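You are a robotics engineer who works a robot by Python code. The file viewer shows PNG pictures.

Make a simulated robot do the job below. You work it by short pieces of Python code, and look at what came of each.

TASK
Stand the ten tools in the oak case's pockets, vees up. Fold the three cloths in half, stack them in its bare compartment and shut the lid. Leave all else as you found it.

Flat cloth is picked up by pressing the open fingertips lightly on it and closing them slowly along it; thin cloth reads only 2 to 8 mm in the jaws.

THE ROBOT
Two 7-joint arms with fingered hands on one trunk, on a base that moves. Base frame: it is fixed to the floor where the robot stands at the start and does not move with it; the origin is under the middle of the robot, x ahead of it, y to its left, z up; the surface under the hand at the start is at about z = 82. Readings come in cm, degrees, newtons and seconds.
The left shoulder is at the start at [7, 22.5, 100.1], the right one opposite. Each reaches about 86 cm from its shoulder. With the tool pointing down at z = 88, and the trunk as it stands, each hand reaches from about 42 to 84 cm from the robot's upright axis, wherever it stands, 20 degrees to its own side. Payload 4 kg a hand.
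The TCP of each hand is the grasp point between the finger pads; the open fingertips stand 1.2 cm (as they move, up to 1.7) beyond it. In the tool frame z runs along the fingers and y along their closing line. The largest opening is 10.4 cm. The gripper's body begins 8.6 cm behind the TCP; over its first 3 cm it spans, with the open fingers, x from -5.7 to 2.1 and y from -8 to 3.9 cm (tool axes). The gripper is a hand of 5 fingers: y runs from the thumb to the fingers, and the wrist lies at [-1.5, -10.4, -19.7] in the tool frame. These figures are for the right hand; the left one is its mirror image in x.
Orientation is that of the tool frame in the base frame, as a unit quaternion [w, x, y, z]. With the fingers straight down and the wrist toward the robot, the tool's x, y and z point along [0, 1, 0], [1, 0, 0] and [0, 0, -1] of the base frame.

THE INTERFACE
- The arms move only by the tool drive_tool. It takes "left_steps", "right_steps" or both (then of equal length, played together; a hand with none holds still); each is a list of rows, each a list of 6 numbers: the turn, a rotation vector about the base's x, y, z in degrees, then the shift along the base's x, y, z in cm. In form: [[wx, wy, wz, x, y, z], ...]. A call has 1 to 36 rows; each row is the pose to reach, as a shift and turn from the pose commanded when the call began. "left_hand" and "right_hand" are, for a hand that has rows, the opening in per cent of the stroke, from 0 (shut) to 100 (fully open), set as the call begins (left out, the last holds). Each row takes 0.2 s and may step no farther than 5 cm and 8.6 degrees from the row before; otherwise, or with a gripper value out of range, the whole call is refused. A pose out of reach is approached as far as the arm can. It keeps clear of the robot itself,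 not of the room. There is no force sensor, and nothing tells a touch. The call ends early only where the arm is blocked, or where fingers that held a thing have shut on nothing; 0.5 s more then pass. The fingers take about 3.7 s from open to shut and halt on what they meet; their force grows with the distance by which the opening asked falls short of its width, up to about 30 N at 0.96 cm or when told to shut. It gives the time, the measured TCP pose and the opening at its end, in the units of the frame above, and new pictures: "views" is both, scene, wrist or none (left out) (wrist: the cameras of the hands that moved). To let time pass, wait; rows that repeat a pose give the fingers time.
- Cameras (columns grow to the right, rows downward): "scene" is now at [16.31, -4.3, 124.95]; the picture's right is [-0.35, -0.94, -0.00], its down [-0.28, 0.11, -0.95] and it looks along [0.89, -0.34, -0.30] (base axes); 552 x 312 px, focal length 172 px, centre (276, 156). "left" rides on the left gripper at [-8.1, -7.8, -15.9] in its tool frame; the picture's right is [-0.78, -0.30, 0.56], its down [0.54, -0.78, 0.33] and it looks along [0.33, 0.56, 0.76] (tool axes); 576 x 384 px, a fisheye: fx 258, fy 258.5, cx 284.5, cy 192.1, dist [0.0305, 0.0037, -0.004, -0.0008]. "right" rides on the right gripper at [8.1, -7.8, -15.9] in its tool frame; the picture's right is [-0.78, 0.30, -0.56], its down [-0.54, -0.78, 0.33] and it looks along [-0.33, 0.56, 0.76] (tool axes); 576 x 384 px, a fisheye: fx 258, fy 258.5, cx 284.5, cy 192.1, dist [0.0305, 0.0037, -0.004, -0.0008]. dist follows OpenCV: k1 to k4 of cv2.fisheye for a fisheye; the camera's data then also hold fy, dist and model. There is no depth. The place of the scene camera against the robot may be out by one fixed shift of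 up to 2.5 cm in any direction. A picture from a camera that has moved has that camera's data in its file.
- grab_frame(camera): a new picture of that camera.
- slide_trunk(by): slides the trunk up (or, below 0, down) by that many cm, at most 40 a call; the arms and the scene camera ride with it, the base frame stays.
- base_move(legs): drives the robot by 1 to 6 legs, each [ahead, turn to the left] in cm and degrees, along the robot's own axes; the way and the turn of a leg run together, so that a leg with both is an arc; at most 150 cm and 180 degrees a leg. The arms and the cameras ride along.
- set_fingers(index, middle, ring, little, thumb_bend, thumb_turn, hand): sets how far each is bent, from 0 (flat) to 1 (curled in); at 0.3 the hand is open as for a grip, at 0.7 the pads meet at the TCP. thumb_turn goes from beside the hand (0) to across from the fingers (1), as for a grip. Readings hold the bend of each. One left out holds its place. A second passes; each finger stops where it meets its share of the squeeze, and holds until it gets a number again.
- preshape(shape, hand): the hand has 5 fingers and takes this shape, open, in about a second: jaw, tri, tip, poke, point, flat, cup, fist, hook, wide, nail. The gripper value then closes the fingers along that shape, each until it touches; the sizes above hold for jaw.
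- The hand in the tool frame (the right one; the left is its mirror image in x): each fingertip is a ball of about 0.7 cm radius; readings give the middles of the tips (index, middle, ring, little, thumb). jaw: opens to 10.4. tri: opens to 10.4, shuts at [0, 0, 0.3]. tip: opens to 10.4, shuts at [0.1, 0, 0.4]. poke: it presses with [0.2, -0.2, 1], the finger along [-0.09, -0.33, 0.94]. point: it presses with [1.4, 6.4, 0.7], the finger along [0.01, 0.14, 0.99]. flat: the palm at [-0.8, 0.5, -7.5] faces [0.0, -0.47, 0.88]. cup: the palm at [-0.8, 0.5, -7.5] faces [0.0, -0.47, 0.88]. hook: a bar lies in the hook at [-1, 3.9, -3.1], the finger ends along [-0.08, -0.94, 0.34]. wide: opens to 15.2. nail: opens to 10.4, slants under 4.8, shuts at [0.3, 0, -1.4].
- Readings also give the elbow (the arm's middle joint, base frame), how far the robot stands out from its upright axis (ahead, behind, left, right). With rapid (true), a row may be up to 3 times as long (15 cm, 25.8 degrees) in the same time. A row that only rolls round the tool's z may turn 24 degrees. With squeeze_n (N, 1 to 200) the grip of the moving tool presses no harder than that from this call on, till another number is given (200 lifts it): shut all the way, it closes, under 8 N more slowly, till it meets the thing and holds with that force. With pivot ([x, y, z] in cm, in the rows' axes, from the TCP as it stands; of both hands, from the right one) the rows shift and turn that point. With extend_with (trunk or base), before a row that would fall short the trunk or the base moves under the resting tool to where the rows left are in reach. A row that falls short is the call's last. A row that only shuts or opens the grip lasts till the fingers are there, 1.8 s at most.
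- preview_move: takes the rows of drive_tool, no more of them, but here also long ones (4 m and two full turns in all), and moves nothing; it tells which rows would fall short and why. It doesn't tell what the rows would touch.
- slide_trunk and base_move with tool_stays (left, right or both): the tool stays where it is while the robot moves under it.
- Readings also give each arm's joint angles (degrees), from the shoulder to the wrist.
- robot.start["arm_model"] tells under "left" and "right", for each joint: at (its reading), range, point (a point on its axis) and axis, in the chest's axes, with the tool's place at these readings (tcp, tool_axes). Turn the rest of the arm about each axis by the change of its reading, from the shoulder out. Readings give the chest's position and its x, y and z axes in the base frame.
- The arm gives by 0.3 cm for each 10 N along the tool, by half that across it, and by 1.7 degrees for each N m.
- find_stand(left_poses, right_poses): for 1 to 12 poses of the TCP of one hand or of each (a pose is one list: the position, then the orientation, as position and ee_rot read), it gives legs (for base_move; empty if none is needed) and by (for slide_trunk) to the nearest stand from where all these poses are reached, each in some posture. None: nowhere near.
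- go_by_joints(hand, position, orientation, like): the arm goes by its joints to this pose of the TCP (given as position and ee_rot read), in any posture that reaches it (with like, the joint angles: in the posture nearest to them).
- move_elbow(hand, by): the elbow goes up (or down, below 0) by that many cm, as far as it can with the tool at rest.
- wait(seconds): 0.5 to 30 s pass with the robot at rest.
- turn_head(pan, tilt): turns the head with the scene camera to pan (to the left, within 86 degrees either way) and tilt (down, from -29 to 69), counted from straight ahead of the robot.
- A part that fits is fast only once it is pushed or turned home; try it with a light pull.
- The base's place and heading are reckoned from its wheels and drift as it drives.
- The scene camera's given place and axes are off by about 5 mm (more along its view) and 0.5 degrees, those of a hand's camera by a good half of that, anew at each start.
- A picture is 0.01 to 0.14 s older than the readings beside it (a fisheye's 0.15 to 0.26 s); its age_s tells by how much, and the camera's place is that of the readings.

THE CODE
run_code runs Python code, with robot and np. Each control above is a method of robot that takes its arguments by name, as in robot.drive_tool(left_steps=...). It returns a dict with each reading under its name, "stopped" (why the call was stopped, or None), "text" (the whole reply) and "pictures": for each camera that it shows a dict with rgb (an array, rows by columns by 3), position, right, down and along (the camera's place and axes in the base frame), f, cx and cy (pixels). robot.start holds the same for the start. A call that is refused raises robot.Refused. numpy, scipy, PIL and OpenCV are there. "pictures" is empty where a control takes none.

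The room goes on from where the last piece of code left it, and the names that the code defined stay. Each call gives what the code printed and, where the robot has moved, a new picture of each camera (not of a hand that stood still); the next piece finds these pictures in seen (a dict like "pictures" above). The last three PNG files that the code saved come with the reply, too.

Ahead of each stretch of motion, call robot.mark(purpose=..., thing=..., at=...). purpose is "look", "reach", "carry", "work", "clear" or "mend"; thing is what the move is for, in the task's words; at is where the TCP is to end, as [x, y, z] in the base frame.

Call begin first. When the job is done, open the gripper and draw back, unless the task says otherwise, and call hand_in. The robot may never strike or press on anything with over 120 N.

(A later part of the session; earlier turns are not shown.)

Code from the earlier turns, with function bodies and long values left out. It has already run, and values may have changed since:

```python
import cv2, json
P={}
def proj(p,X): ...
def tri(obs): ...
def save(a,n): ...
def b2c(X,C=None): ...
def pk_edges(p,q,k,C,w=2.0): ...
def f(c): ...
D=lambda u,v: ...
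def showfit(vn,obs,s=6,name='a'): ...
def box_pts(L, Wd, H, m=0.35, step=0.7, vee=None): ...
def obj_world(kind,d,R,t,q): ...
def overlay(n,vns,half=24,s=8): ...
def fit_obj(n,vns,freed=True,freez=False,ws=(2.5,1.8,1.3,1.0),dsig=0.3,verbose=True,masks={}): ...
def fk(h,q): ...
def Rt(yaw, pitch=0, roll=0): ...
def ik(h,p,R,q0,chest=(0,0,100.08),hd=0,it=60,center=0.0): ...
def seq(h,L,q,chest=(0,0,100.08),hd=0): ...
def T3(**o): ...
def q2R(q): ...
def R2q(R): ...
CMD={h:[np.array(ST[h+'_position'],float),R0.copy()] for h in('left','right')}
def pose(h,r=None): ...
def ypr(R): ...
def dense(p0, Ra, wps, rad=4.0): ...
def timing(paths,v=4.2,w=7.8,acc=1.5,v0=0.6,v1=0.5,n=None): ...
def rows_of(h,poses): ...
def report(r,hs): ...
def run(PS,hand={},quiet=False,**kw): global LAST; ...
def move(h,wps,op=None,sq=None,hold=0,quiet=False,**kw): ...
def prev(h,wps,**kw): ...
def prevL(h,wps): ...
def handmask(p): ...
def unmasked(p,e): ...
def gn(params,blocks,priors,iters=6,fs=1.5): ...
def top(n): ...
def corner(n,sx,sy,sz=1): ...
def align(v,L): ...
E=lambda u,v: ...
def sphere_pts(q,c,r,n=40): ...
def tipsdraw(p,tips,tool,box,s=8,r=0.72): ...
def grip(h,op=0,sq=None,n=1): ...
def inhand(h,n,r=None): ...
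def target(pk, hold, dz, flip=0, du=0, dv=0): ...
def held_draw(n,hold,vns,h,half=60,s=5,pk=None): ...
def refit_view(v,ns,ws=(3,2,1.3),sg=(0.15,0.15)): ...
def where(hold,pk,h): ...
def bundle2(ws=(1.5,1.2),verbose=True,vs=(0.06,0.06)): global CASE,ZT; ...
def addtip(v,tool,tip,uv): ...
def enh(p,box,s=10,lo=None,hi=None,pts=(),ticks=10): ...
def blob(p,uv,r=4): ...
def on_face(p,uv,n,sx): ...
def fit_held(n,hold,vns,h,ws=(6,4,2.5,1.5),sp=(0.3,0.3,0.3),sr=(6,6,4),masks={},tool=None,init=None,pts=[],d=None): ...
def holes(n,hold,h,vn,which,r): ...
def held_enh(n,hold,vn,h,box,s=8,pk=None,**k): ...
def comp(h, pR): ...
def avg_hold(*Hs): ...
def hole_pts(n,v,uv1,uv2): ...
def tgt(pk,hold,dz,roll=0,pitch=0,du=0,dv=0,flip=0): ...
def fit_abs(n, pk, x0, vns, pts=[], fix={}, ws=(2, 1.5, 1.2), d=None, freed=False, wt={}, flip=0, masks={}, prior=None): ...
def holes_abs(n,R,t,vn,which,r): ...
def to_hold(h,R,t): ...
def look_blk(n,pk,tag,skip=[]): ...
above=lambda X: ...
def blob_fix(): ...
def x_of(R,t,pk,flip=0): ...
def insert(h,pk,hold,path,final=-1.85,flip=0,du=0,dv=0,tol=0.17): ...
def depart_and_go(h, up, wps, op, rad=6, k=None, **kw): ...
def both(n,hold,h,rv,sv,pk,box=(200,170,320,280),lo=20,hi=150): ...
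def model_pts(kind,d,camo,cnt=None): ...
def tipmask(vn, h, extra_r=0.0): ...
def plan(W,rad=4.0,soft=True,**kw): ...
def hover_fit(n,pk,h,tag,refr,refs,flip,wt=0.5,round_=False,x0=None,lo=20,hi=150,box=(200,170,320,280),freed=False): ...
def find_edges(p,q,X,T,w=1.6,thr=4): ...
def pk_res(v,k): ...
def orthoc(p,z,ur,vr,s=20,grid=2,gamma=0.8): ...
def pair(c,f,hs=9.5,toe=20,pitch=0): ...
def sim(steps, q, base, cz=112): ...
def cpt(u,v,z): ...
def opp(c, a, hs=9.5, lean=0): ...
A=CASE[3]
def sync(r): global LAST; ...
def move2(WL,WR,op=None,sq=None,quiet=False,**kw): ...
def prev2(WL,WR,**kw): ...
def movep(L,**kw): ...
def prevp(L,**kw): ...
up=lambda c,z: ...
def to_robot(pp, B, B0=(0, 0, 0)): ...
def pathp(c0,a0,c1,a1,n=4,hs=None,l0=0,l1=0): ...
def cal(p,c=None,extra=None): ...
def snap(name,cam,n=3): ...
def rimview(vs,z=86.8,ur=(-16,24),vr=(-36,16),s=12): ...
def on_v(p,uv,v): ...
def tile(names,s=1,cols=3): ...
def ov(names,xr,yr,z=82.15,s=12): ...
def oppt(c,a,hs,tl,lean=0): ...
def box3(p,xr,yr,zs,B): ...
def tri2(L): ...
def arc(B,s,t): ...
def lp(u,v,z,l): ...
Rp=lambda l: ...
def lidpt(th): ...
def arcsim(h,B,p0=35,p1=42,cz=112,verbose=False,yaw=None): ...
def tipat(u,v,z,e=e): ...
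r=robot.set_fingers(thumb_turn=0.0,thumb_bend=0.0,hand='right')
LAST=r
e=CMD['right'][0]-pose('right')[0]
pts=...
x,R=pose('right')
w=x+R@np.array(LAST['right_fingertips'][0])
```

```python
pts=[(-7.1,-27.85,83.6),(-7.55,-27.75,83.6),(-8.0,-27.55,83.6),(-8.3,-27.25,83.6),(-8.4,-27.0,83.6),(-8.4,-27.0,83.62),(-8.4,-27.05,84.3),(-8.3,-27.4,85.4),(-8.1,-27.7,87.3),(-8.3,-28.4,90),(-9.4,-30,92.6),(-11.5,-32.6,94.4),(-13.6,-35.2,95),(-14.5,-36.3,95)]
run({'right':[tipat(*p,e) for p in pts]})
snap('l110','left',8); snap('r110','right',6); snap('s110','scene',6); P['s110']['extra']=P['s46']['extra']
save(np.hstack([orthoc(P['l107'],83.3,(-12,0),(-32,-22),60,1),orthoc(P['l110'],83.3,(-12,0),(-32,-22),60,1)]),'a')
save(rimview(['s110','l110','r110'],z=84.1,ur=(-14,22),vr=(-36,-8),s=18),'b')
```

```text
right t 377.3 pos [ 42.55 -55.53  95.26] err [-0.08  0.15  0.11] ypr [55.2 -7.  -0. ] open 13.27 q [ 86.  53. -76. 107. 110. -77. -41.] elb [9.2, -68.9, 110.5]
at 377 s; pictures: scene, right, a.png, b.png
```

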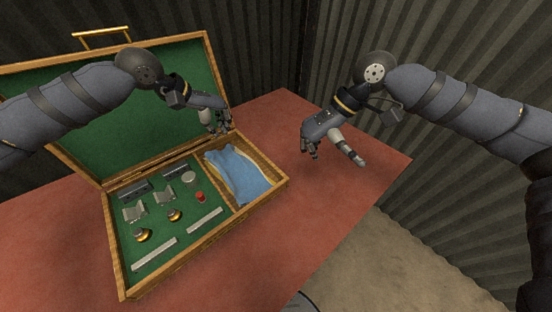

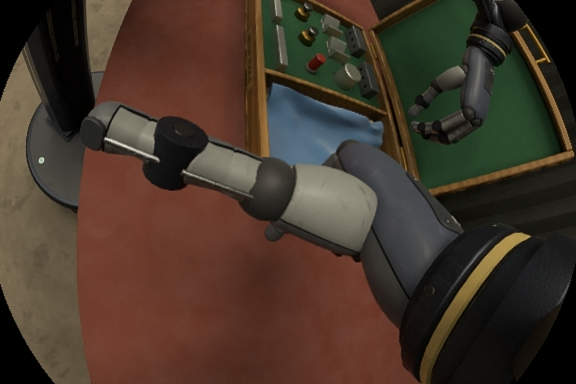

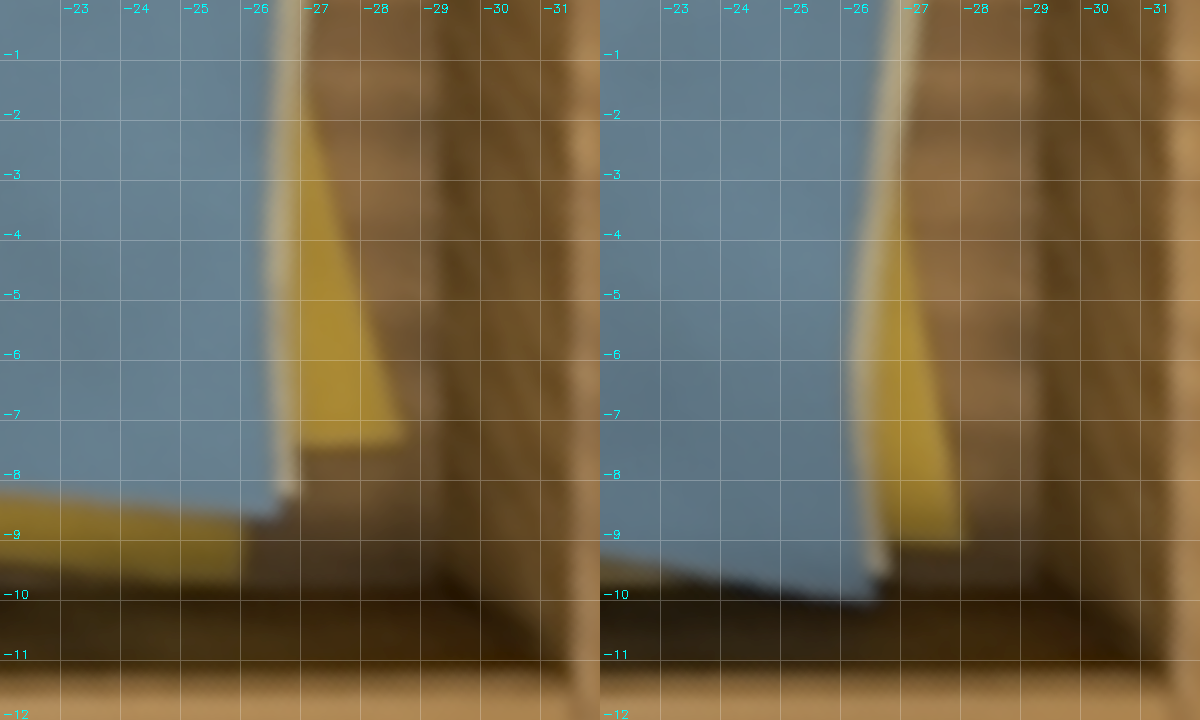

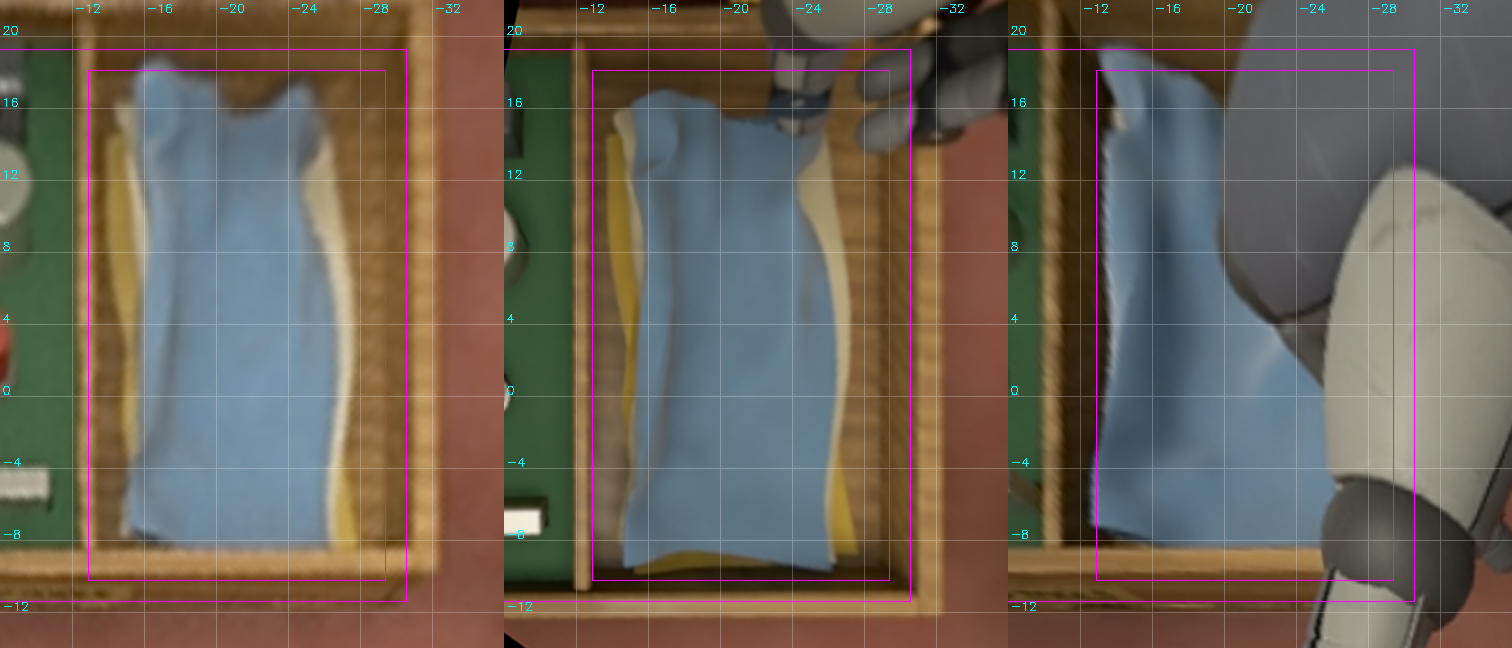

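```python
HU,HZ=20.15,86.85; BU,BZ,BV=27.6,120.2,-9.7
robot.mark(purpose='reach',thing='lid',at=cpt(BU,BV,BZ).round(1).tolist())
LAST=robot.preshape(shape='jaw',hand='right')
r=robot.base_move(legs=[[-16,0]]); sync(r); print(r['stopped'],r['robot x, y, heading'],pose('left')[0],pose('right')[0])
Rg=Rt(A,42); zg=Rg[:,2]
pre=(cpt(BU,BV,BZ)-7*zg,Rg)
WL=[(np.array([62,-29.5,113.]),Rt(-50,15)),(pre[0]-6*zg+[0,0,-4],Rt(A-8,38)),pre]
xr=pose('right')[0]; WR=[(xr+[-1,-4,0.5],Rt(45,-4)),(xr+[-1.5,-9,1],Rt(32,0)),(xr+[-1.5,-13,1],Rt(22,0))]
prev2(WL,WR)
print([w[0].round(1) for w in WL])
snap('s111','scene',6); P['s111']['extra']=P['s46']['extra']
```

```text
None [4.54, -4.08, -39.2] [ 55.02 -32.23  96.89] [ 29.91 -45.64  95.18]
17 every row is in reach
left 
[array([ 62. , -29.5, 113. ]), array([ 77.9, -31.6, 125.9]), array([ 81.9, -31.9, 125.4])]
at 380 s; pictures: scene, right, left
```

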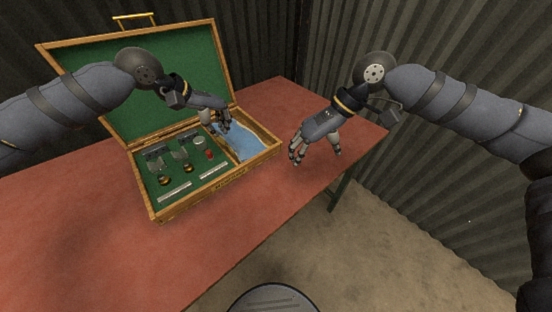

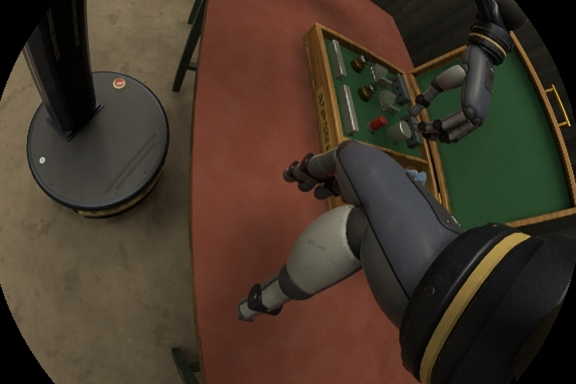

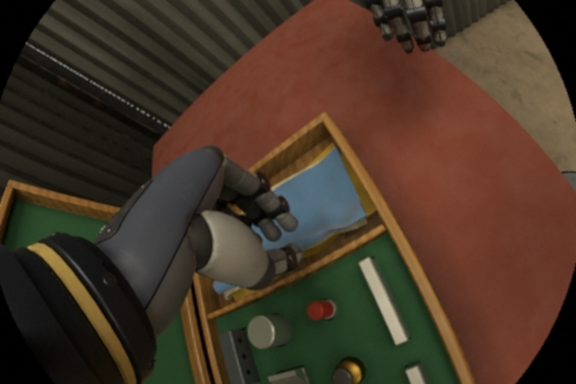

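```python
snap('s111','scene',8); P['s111']['extra']=P['s46']['extra']; snap('r111','right',8); snap('l111','left',6)
save(rimview(['s111','l111','r111'],z=86.8,ur=(-14,22),vr=(-34,16),s=12),'a')
save(np.hstack([enh(P['r111'],(530,70,576,140),9),enh(P['s111'],(100,0,170,70),9)]),'b')
save(np.hstack([enh(P['s110'],(100,140,290,305),4),cv2.resize(enh(P['r111'],(300,10,450,175),4),(600,660))]),'c')
```

```text
at 380 s; pictures: a.png, b.png, c.png
```

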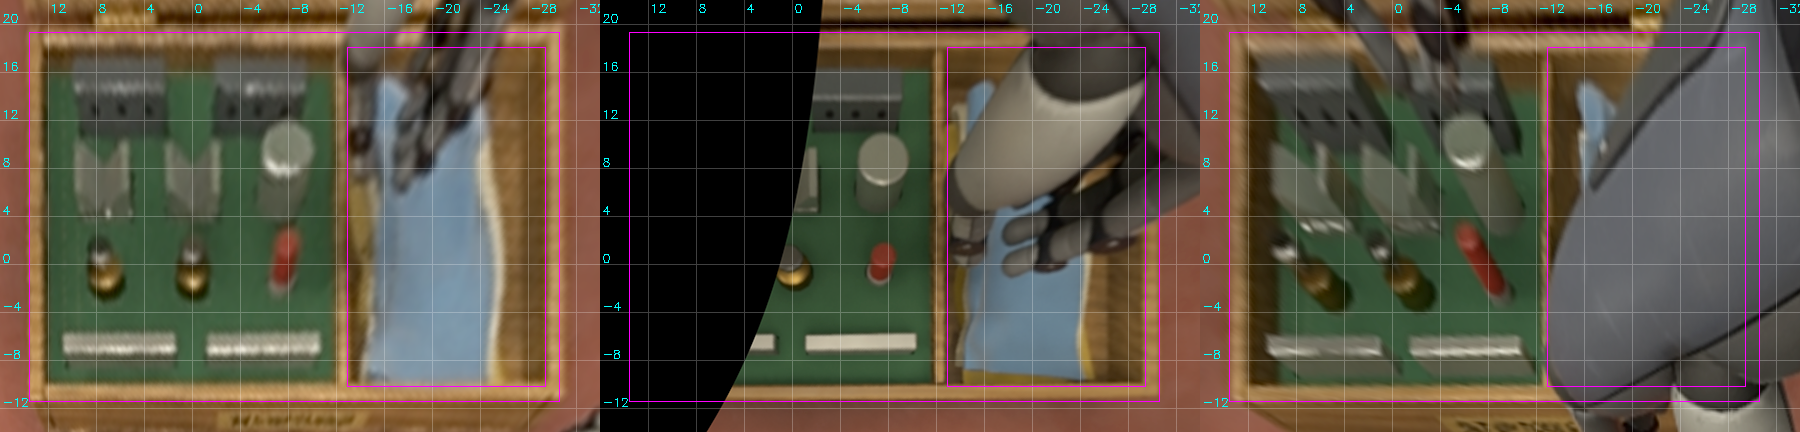

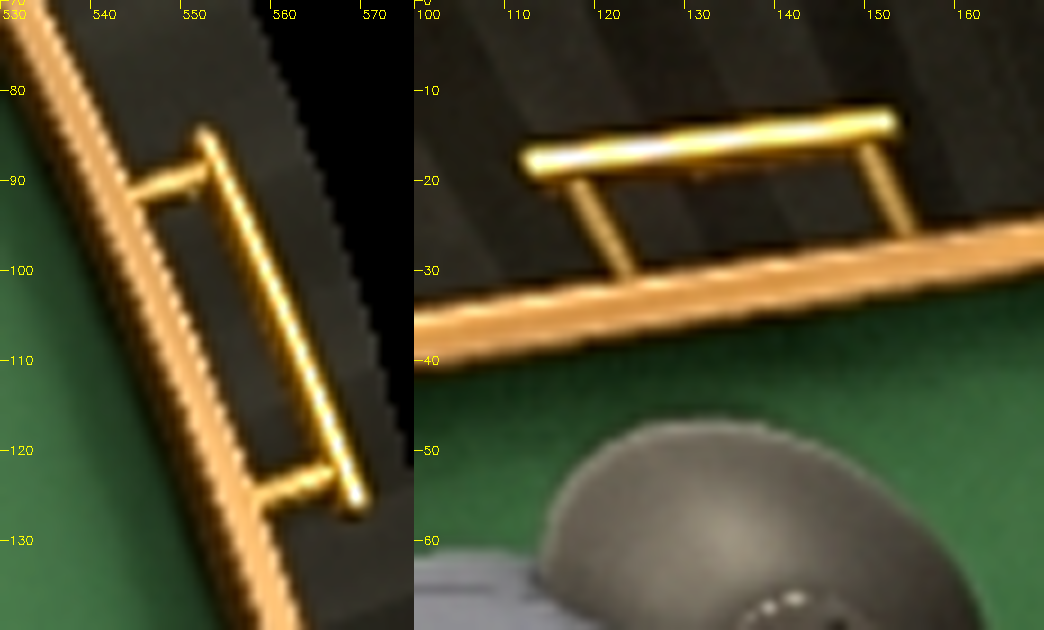

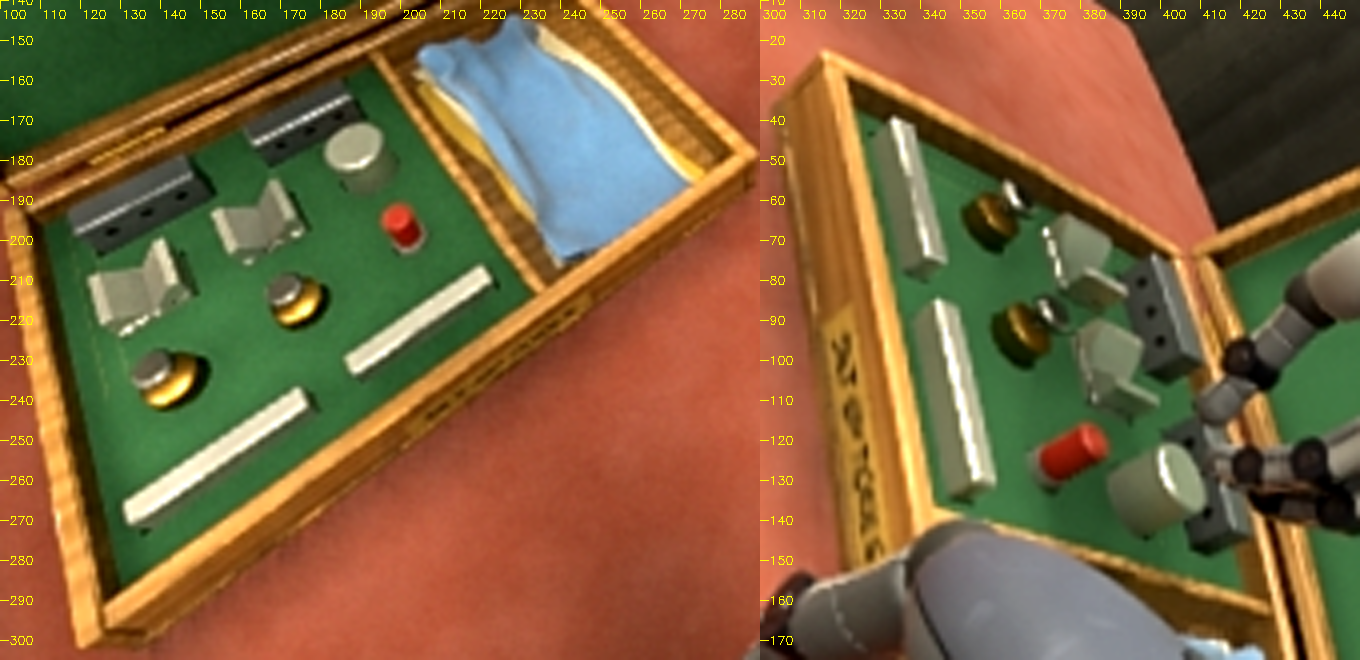

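```python
for nm,L_ in(('barL',[('r111',(552.7,85.3)),('s111',(113.3,18.5))]),('barR',[('r111',(569.5,125.5)),('s111',(152.5,14))])):
    X,res=tri([(cal(P[n]),uv) for n,uv in L_]); print(nm,np.round([*b2c(X)[:2],X[2]],2),res)
PS=plan({'left':WL,'right':WR})
run(PS,{'left':28,'right':45},squeeze_n=14)
snap('s112','scene',6); P['s112']['extra']=P['s46']['extra']; snap('r112','right',6); snap('l112','left',6)
save(enh(P['l112'],(180,120,480,384),3),'a')
```

```text
barL [ 27.76  -3.66 120.16] [array([0.6, 0.1]), array([0. , 0.6])]
barR [ 27.6  -13.33 120.15] [array([0.6, 0.2]), array([-0. ,  0.6])]
left t 384.0 pos [ 81.86 -31.83 125.44] err [-0.06  0.06  0.04] ypr [-5.2 42.   0.2] open 2.99 q [110.  24. -85.  63.  26. -80.  68.] elb [54.3, -0.2, 122.3]
right t 384.0 pos [ 28.39 -58.55  96.23] err [-0.02  0.09  0.05] ypr [21.8  0.   0.2] open 4.7 q [ 83.  66. -73.  99. 107. -68. -30.] elb [-10.8, -58.3, 110.3]
at 384 s; pictures: scene, right, left, a.png
```

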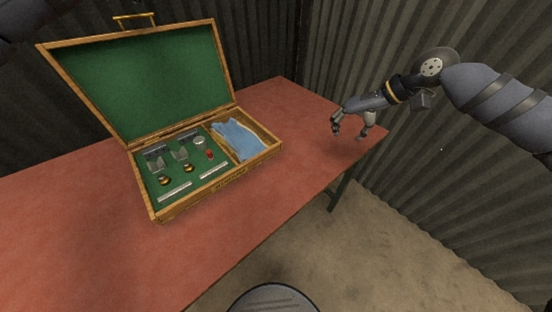

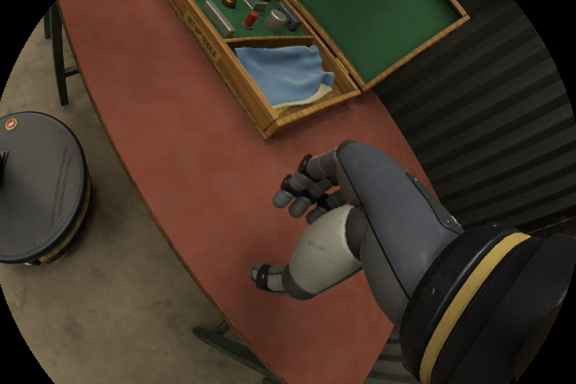

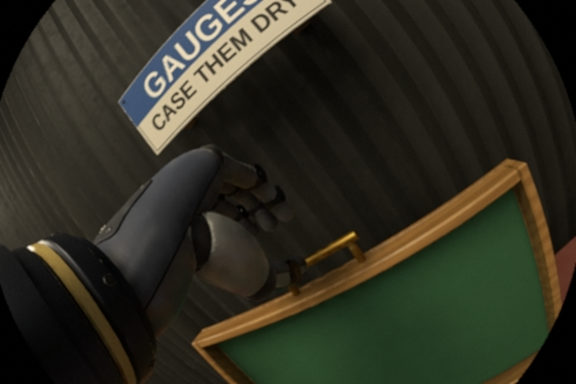

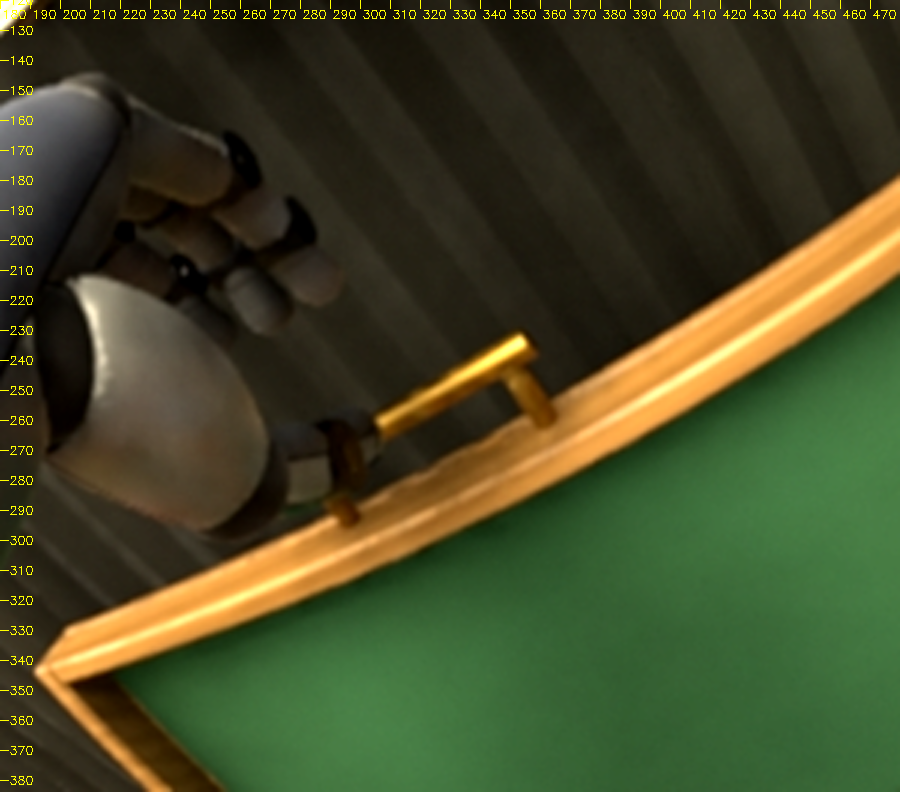

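```python
for nm,L_ in(('barR',[('r111',(569.5,125.5)),('s111',(152.5,14)),('l112',(356.5,235.7))]),('barR lr',[('r111',(569.5,125.5)),('l112',(356.5,235.7))]),('cornerR',[('l112',(527,163)),('s112',(215.5,18.3)),('r112',(469.5,17))]),('cornerL',[('l112',(193,344)),('s112',(35.5,45))])):
    X,res=tri([(cal(P[n]),uv) for n,uv in L_]); print(nm,np.round([*b2c(X)[:2],X[2]],2),res)
pts=[proj(cal(P['l112']),cpt(BU,v,BZ)) for v in np.arange(-13.3,-3,1)]
save(enh(P['l112'],(270,200,390,300),8,pts=[pts]),'a')
hp=lambda n,uu,zz:[proj(cal(P[n]),cpt(uu,v,zz)) for v in(-24.5,-19.7,3,8)]
save(np.hstack([enh(P['r112'],(290,10,400,110),7,pts=[hp('r112',HU,HZ)]),enh(P['r111'],(380,40,490,140),7,pts=[hp('r111',HU,HZ)])]),'b')
def lidpose(th,p0=42,p1=22,T=100):
    return (lidpt(th),Rt(A,p0+(p1-p0)*th/T))
g=lidpose(0); W=[g]+[lidpose(t) for t in np.linspace(4,100,25)]
r=robot.preview_move(left_steps=rows_of('left',W)); print(r['text'][:700]); print(lidpt(100),b2c(lidpt(100)))
```

```text
barR [ 27.36 -13.33 120.13] [array([ 0.5, -0.1]), array([0.2, 0.8]), array([-0.1, -0.6])]
barR lr [ 27.46 -13.28 120.01] [array([-0., -0.]), array([ 0., -0.])]
cornerR [ 25.35 -30.86 117.54] [array([ 3.3, -2.1]), array([-1.2,  0.6]), array([0.4, 0.2])]
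cornerL [ 25.34  13.36 117.59] [array([-0.8, -0.5]), array([0.8, 0.6])]
every row is in reach
left fingertips at the last pose, as now bent (base frame): [[47.1, -29.6, 88.9], [47.2, -27.9, 89.0], [47.4, -26.2, 89.3], [47.2, -24.7, 90.5], [43.1, -28.7, 87.3]]
[ 45.1409334  -28.87631557  88.39565103] [-13.98701749  -9.7          3.4810564 ]
at 384 s; pictures: scene, a.png, b.png
```

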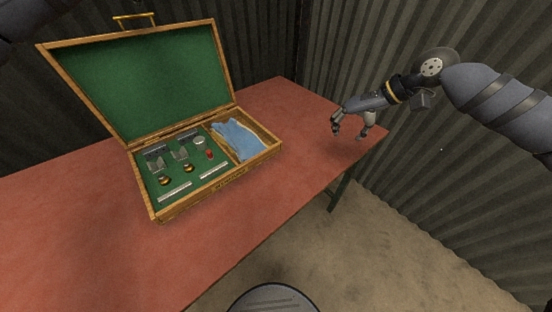

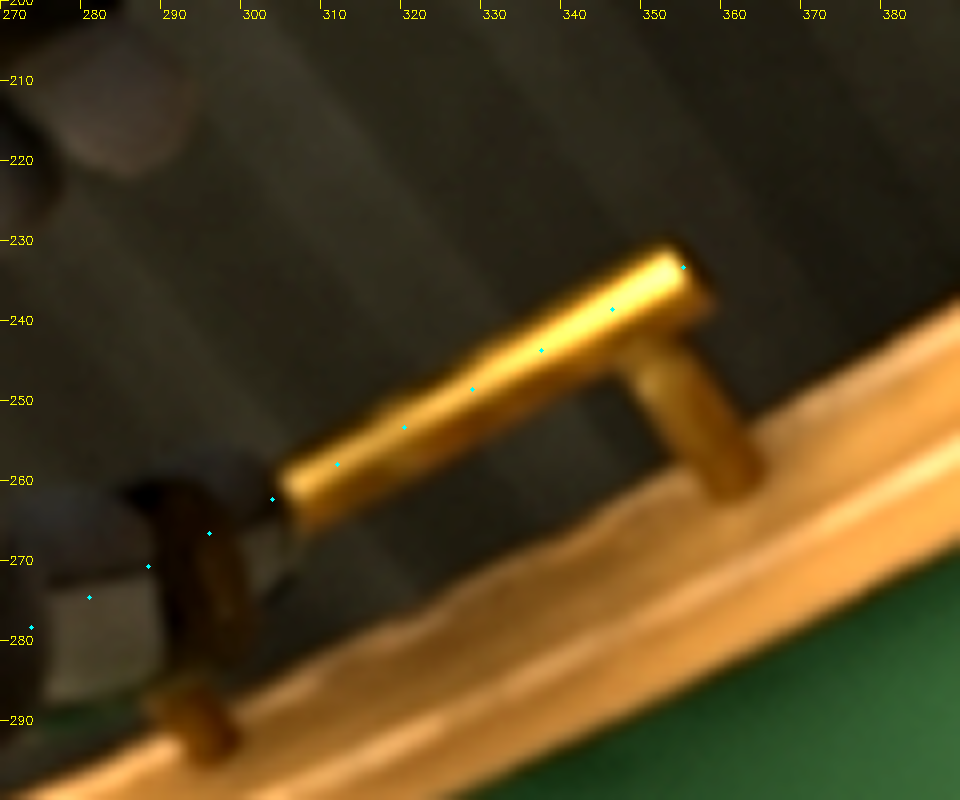

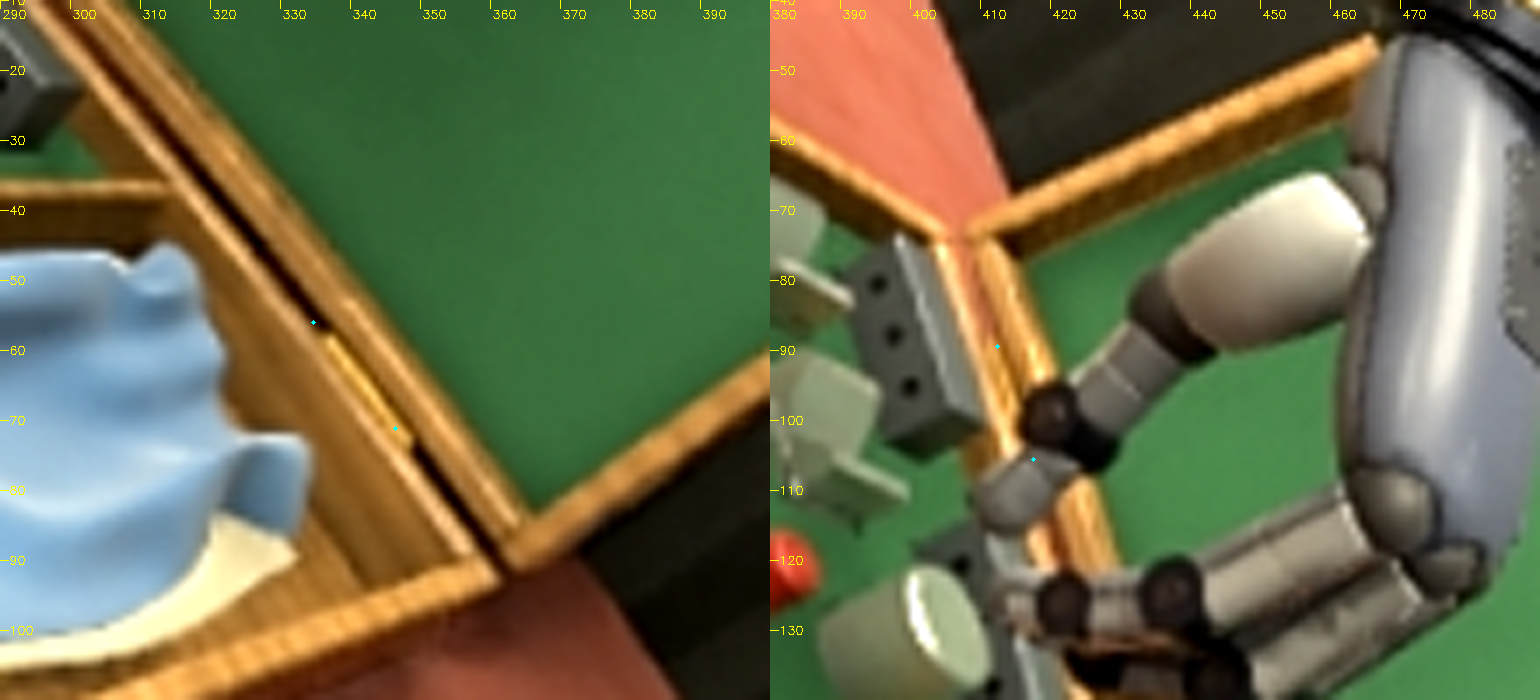

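```python
HU,HZ=20.1,86.85; BU,BZ,BV=27.45,120.05,-9.7
P1=31
e=CMD['left'][0]-pose('left')[0]
g=lidpose(0,42,P1); g=(g[0]+0.1*zg+e,g[1])
W=[g]+[lidpose(t,42,P1) for t in np.linspace(4,100,25)]+[(lidpt(100)+[-1,0,4],Rt(A,28)),(lidpt(100)+[-1,4,10],Rt(A-5,20))]
r=robot.preview_move(left_steps=rows_of('left',W)); print(r['text'][:300])
assert 'every row is in reach' in r['text']
x0=CMD['left'][0].copy()
run({'left':[(x0+(g[0]-x0)*s,g[1]) for s in(.25,.5,.72,.88,.97,1)]})
snap('l113','left',4)
save(enh(P['l113'],(220,170,380,300),6),'a')
```

```text
every row is in reach
left fingertips at the last pose, as now bent (base frame): [[46.2, -25.8, 98.7], [46.4, -24.1, 98.8], [46.7, -22.4, 99.2], [46.8, -20.9, 100.4], [42.2, -24.5, 97.3]]
left t 385.4 pos [ 86.47 -32.25 120.04] err [-0.1   0.07  0.1 ] ypr [-4.6 42.2  0.2] open 2.99 q [104.  24. -86.  56.  22. -72.  70.] elb [54.9, -1.2, 119.3]
at 385 s; pictures: scene, left, a.png
```

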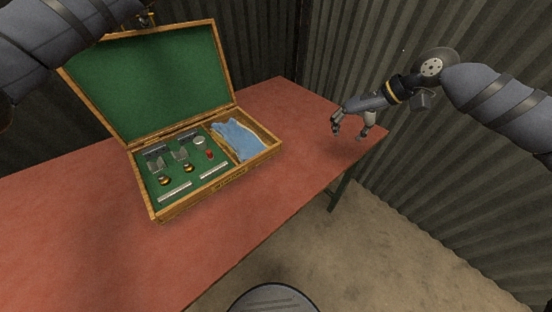

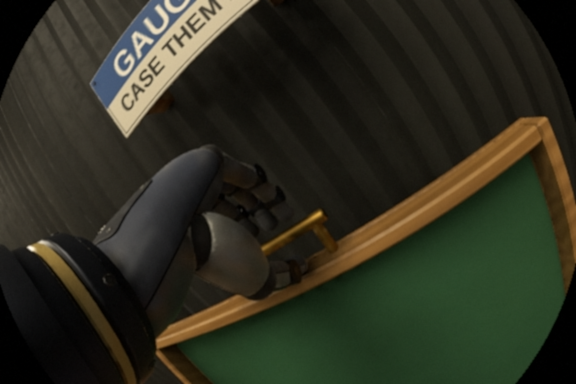

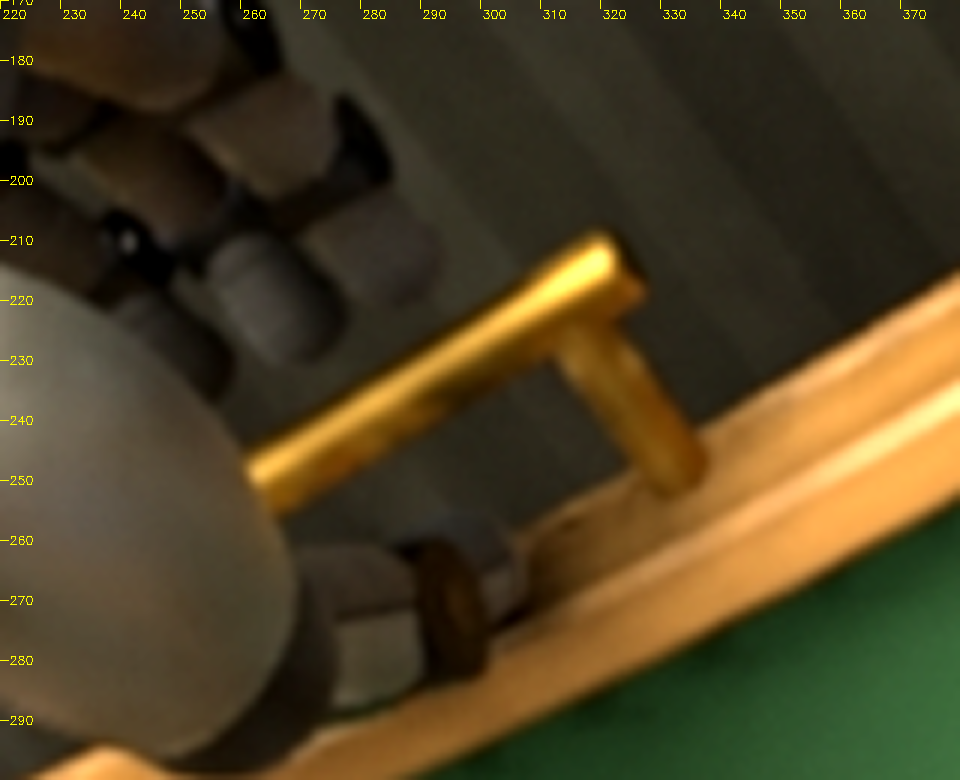

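```python
robot.mark(purpose='work',thing='lid',at=lidpt(99.7).round(1).tolist())
grip('left',0,18); print(LAST['left_fingertips'])
op=LAST['left_opening']
snap('l114','left',2)
save(enh(P['l114'],(220,170,380,300),6),'a')
```

```text
left t 387.4 pos [ 86.68 -32.29 119.71] err [ 0.11  0.03 -0.23] ypr [-4.9 41.9  0.5] open 0.57 q [104.  24. -86.  56.  22. -72.  70.] elb [54.9, -1.2, 119.2]
[[-0.65, 0.84, 0.29], [1.16, 0.74, 0.27], [2.77, 0.97, -0.01], [4.38, 0.63, -1.17], [0.1, -0.71, 0.19]]
at 387 s; pictures: scene, left, a.png
```

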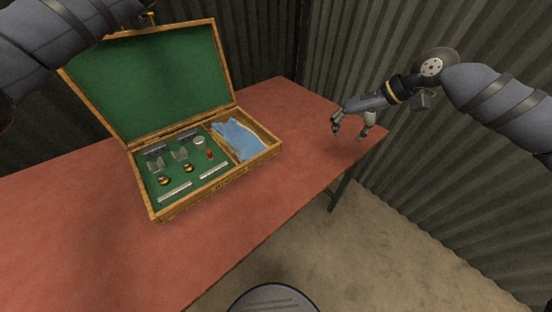

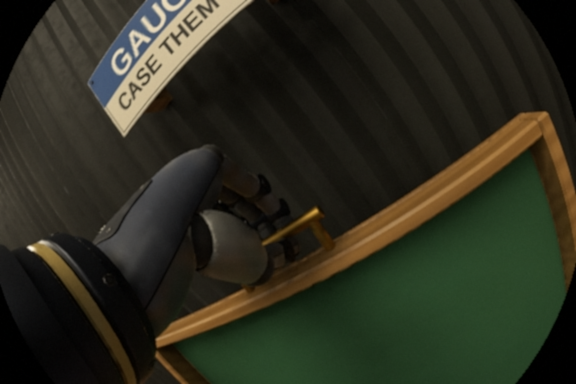

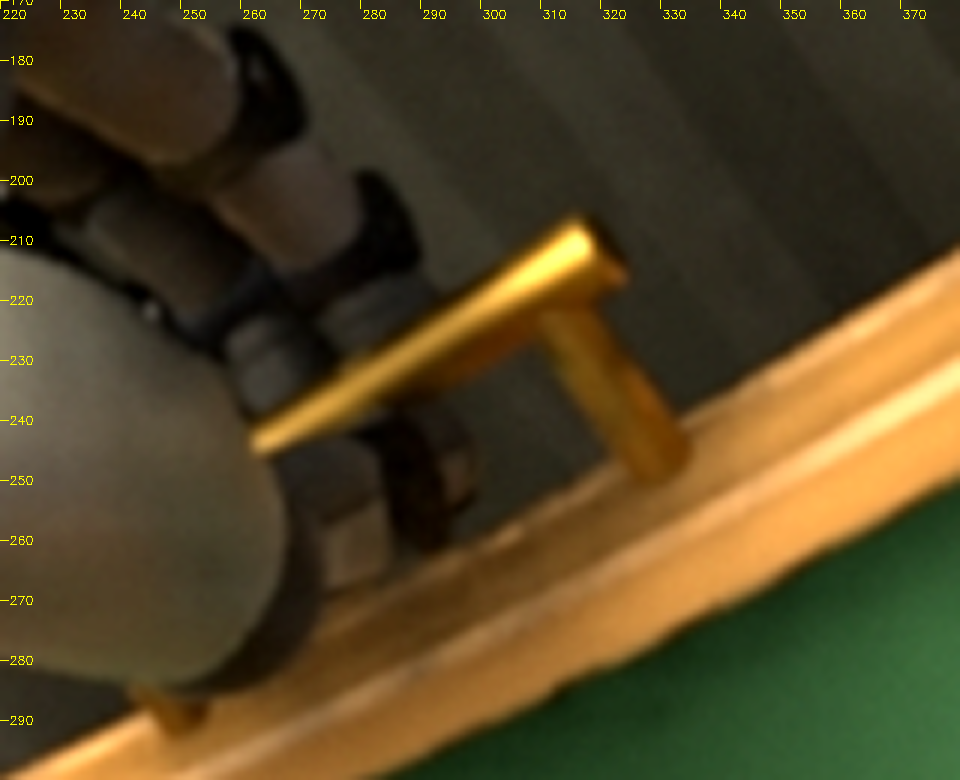

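```python
def lp2(th):
    p,R=lidpose(th,42,P1); return (p+0.7*R[:,2]+e,R)
ths=[0.6,2.2,5,9]+list(np.linspace(13.5,85.5,17))+[89.5,92.7,95.2,96.9,97.7]
run({'left':[lp2(t) for t in ths]})
print(LAST['left_fingertips'])
snap('l115','left',4); snap('r115','right',4); snap('s115','scene',4); P['s115']['extra']=P['s46']['extra']
save(np.hstack([enh(P['l115'],(200,130,400,300),4),enh(P['r115'],(170,0,370,170),4)]),'a')
```

```text
left t 393.0 pos [ 45.67 -28.97  89.04] err [-0.09  0.01 -0.01] ypr [-5.2 31.5  0.8] open 0.0 q [ 106.   -2. -125.  117.   58. -114.  153.] elb [47.5, -13.3, 119.6]
[[-0.68, 0.34, 0.29], [1.18, 0.15, 0.17], [2.73, 0.86, -0.06], [4.33, 0.91, -1.14], [-0.01, -0.34, 0.19]]
at 393 s; pictures: scene, left, a.png
```

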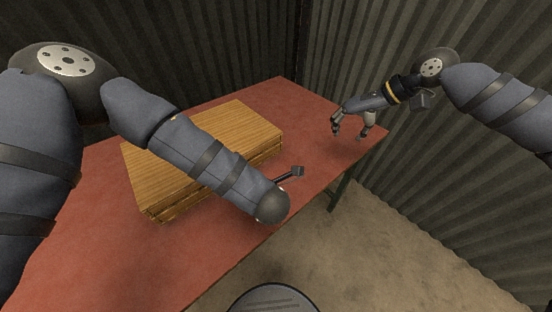

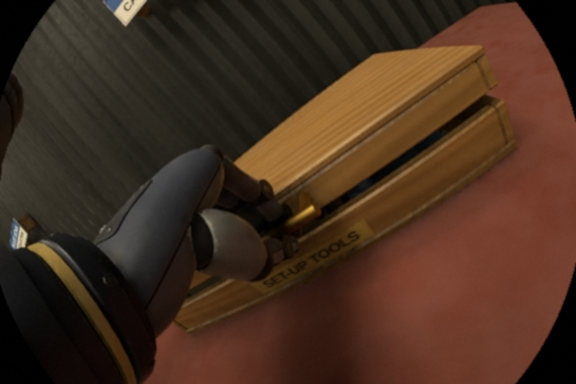

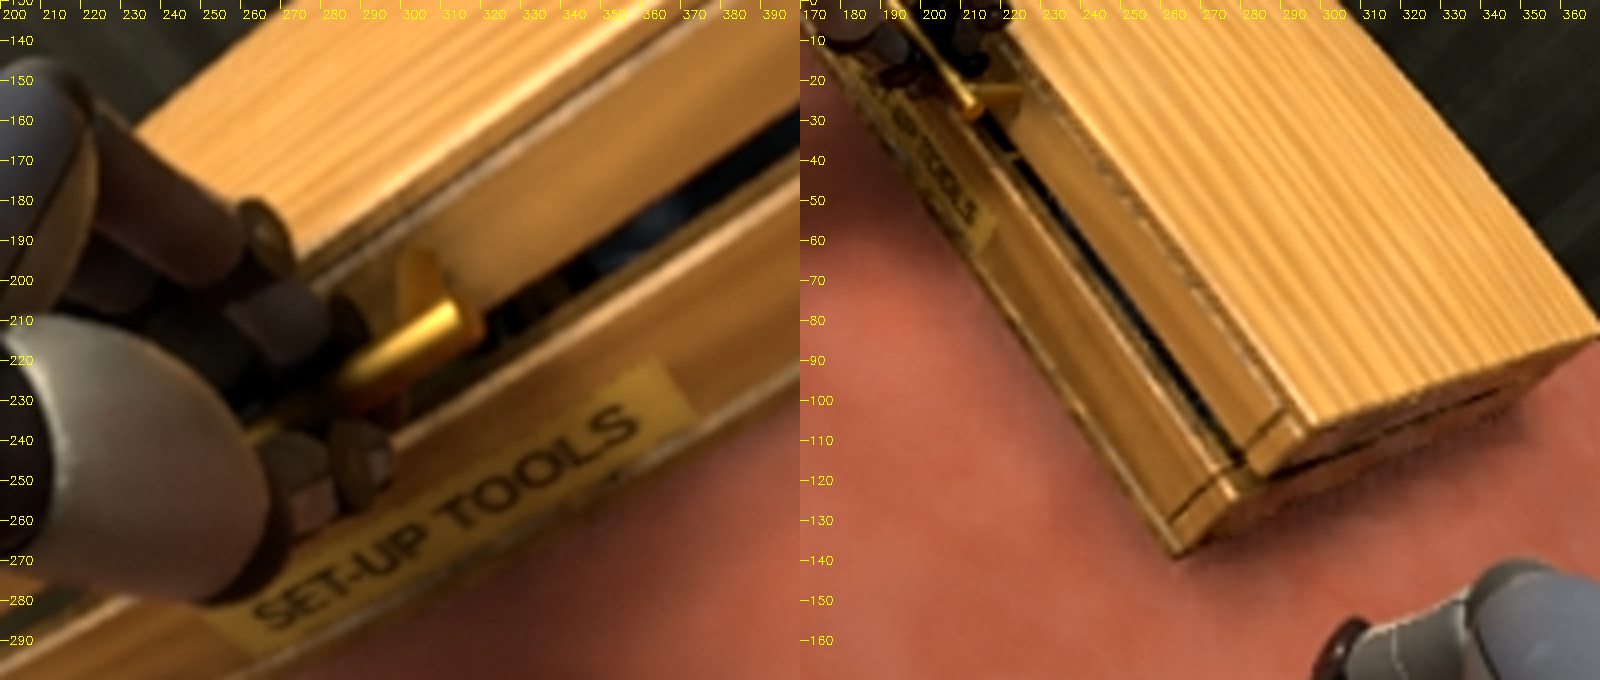

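```python
def lp3(th,pt):
    p=lidpt(th); R=Rt(A,pt); return (p+0.7*R[:,2]+e,R)
W=[lp3(98.5,30.3),lp3(99.2,29.3),lp3(99.8,28.5),lp3(100.3,28),lp3(100.5,28)]
r=robot.preview_move(left_steps=rows_of('left',W)); print(r['text'][:100])
run({'left':W})
snap('l116','left',4); snap('r116','right',4)
save(np.hstack([enh(P['l116'],(250,40,550,300),3),enh(P['r116'],(170,0,370,195),4)]),'a')
```

```text
every row is in reach
left fingertips at the last pose, as now bent (base frame): [[45.9, -29.7, 87.
left t 394.1 pos [ 45.56 -28.96  87.48] err [-0.07  0.01  0.11] ypr [-5.  28.2  0.1] open 0.0 q [ 104.   -0. -125.  117.   56. -111.  153.] elb [48.3, -12.8, 118.8]
at 394 s; pictures: scene, left, a.png
```

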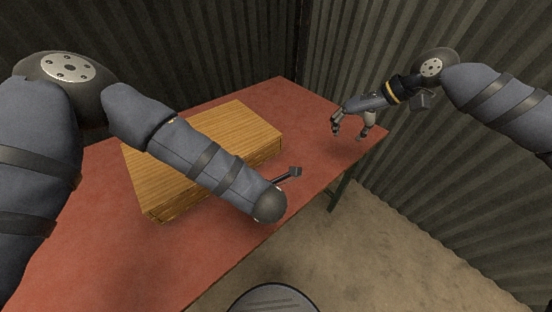

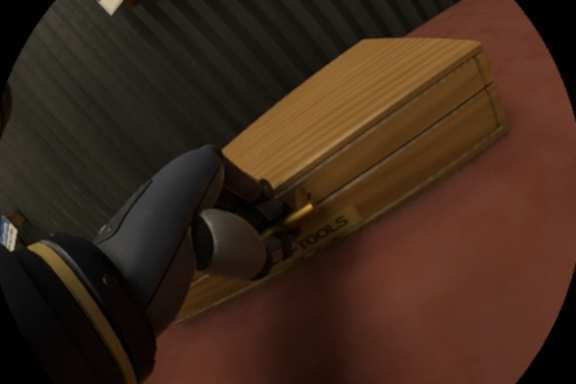

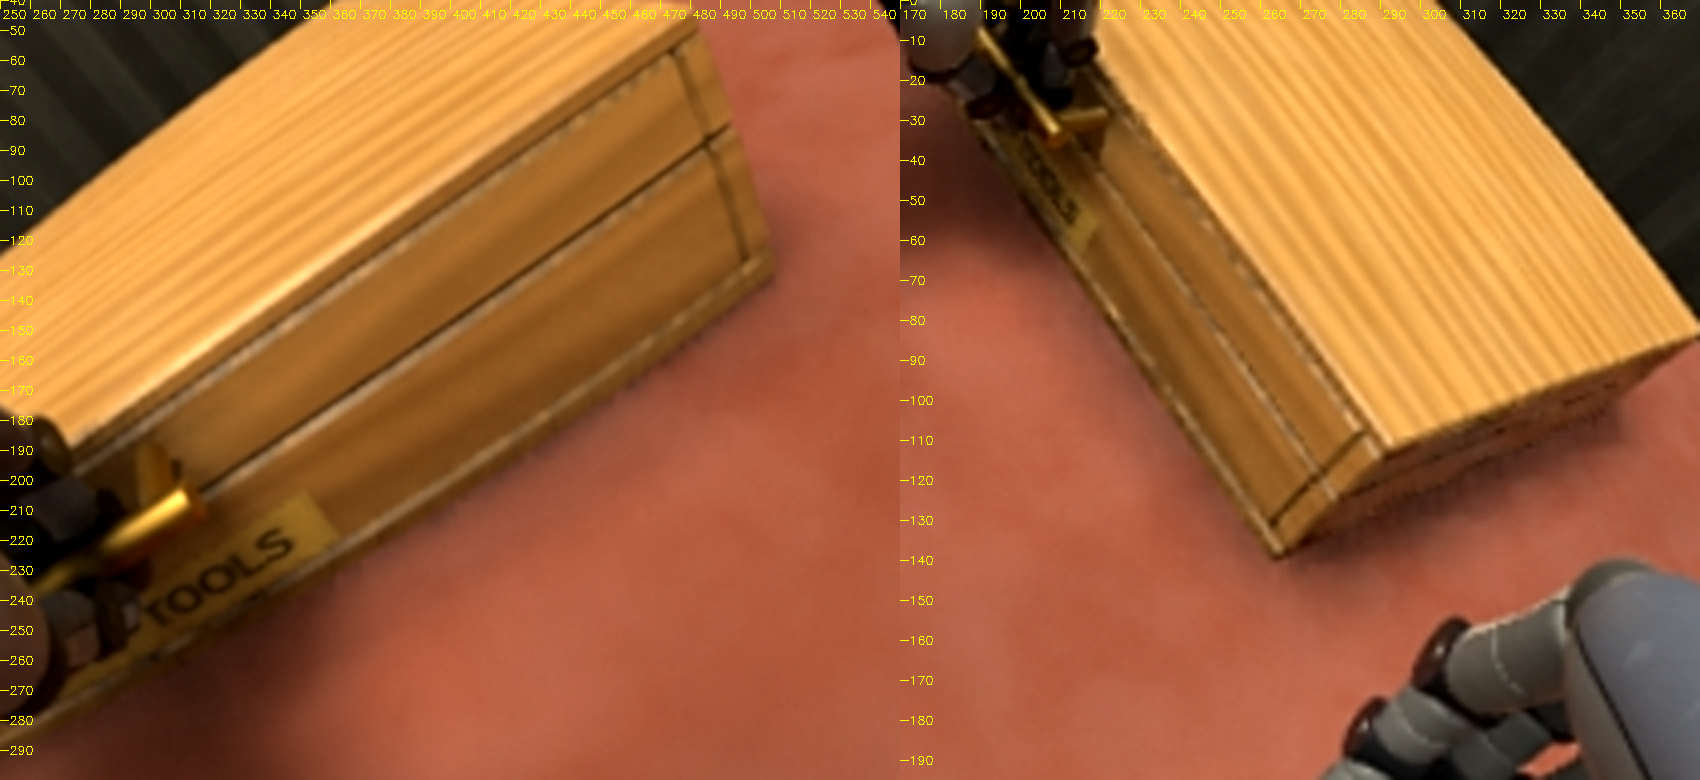

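```python
x0,Rq=CMD['left']; x0=x0.copy(); ey_,ez_=Rq[:,1],Rq[:,2]
W1=[(x0+[0,0,0.15]-0.1*ey_,Rq),(x0+[0,0,0.3]-0.2*ey_,Rq),(x0+[0,0,0.35]-0.3*ey_-0.1*ez_,Rq),(x0+[0,0,0.35]-0.4*ey_-0.3*ez_,Rq),(x0+[0,0,0.35]-0.45*ey_-0.8*ez_,Rt(A,27.5)),(x0+[0,0,0.35]-0.45*ey_-2*ez_,Rt(A,26)),(x0+[0,0,0.35]-0.45*ey_-4*ez_,Rt(A-2,24))]
xe=W1[-1][0]
W2=[(xe+[-0.8,1.2,2.6],Rt(A-7,21)),(xe+[-1.2,3.5,5],Rt(A-13,18)),(xe+[-1.3,6.8,7],Rt(A-20,15)),(xe+[-1.2,10.5,8.3],Rt(A-27,12)),(xe+[-1,14.3,9],Rt(A-34,10)),(xe+[-0.8,17.8,9.3],Rt(A-40,8)),(xe+[-0.7,20,9.4],Rt(A-44,7)),(xe+[-0.7,20.6,9.4],Rt(A-45,7))]
r=robot.preview_move(left_steps=rows_of('left',W1+W2)); print(r['text'][:300]); print(W2[-1][0])
assert 'every row is in reach' in r['text']
robot.mark(purpose='clear',thing='lid',at=W2[-1][0].round(1).tolist())
run({'left':W1+W2},{'left':27})
snap('s117','scene',6); P['s117']['extra']=P['s46']['extra']; snap('l117','left',4); snap('r117','right',4)
save(cv2.resize(P['s117']['rgb'],None,fx=2.5,fy=2.5,interpolation=cv2.INTER_CUBIC),'a')
save(rimview(['s117','l117','r117'],z=90.7,ur=(-20,24),vr=(-36,18),s=11),'b')
```

```text
left hand would fall short: row 11, 12, 13, 14, 15 (row 11: joint 4 at its end (1 is at the shoulder); short by 3.9 cm and 7.0 degrees; the last pose is in reach with the trunk moved by -15.0 cm; with extend_with the robot looks for a place from which the rows are in reach)
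left fingertips at the la
[ 42.66495433  -8.18398156 100.44118276]
Traceback (most recent call last):
  File "code169", line 6, in <module>
    assert 'every row is in reach' in r['text']
           ^^^^^^^^^^^^^^^^^^^^^^^^^^^^^^^^^^^^
AssertionError
at 394 s; pictures: scene
```

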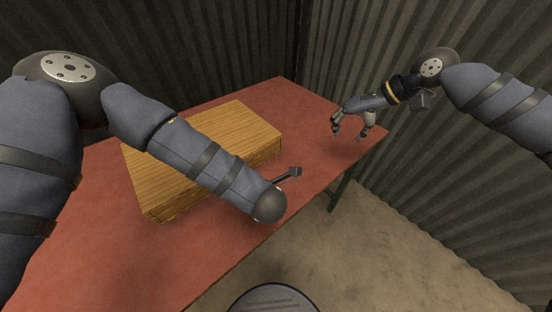

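```python
W2=[(xe+[-0.7,0,2.6],Rt(A-7,21)),(xe+[-1.2,0,5.5],Rt(A-13,18)),(xe+[-1.5,0,8.3],Rt(A-20,15)),(xe+[-1.6,0,10.6],Rt(A-26,12)),(xe+[-1.6,0,12],Rt(A-30,10)),(xe+[-1.6,0,12.5],Rt(A-31,10))]
r=robot.preview_move(left_steps=rows_of('left',W1+W2)); print(r['text'][:300]); print(W2[-1][0])
assert 'every row is in reach' in r['text']
robot.mark(purpose='clear',thing='lid',at=W2[-1][0].round(1).tolist())
run({'left':W1+W2},{'left':27})
snap('s117','scene',6); P['s117']['extra']=P['s46']['extra']; snap('l117','left',4); snap('r117','right',4)
save(cv2.resize(P['s117']['rgb'],None,fx=2.5,fy=2.5,interpolation=cv2.INTER_CUBIC),'a')
save(rimview(['s117','l117','r117'],z=90.7,ur=(-20,24),vr=(-36,18),s=11),'b')
```

```text
every row is in reach
left fingertips at the last pose, as now bent (base frame): [[41.7, -29.6, 103.4], [42.5, -28.0, 103.5], [43.9, -27.0, 103.9], [44.9, -25.7, 105.0], [41.6, -28.6, 103.5]]
[ 41.76495433 -28.78398156 103.54118276]
left t 397.1 pos [ 41.72 -28.73 103.58] err [-0.04  0.05  0.04] ypr [-35.7  10.1   0.3] open 2.85 q [ 123.   26. -100.  130.   71.  -88.  108.] elb [52.29, 2.4, 128.1]
at 397 s; pictures: scene, left, a.png, b.png
```

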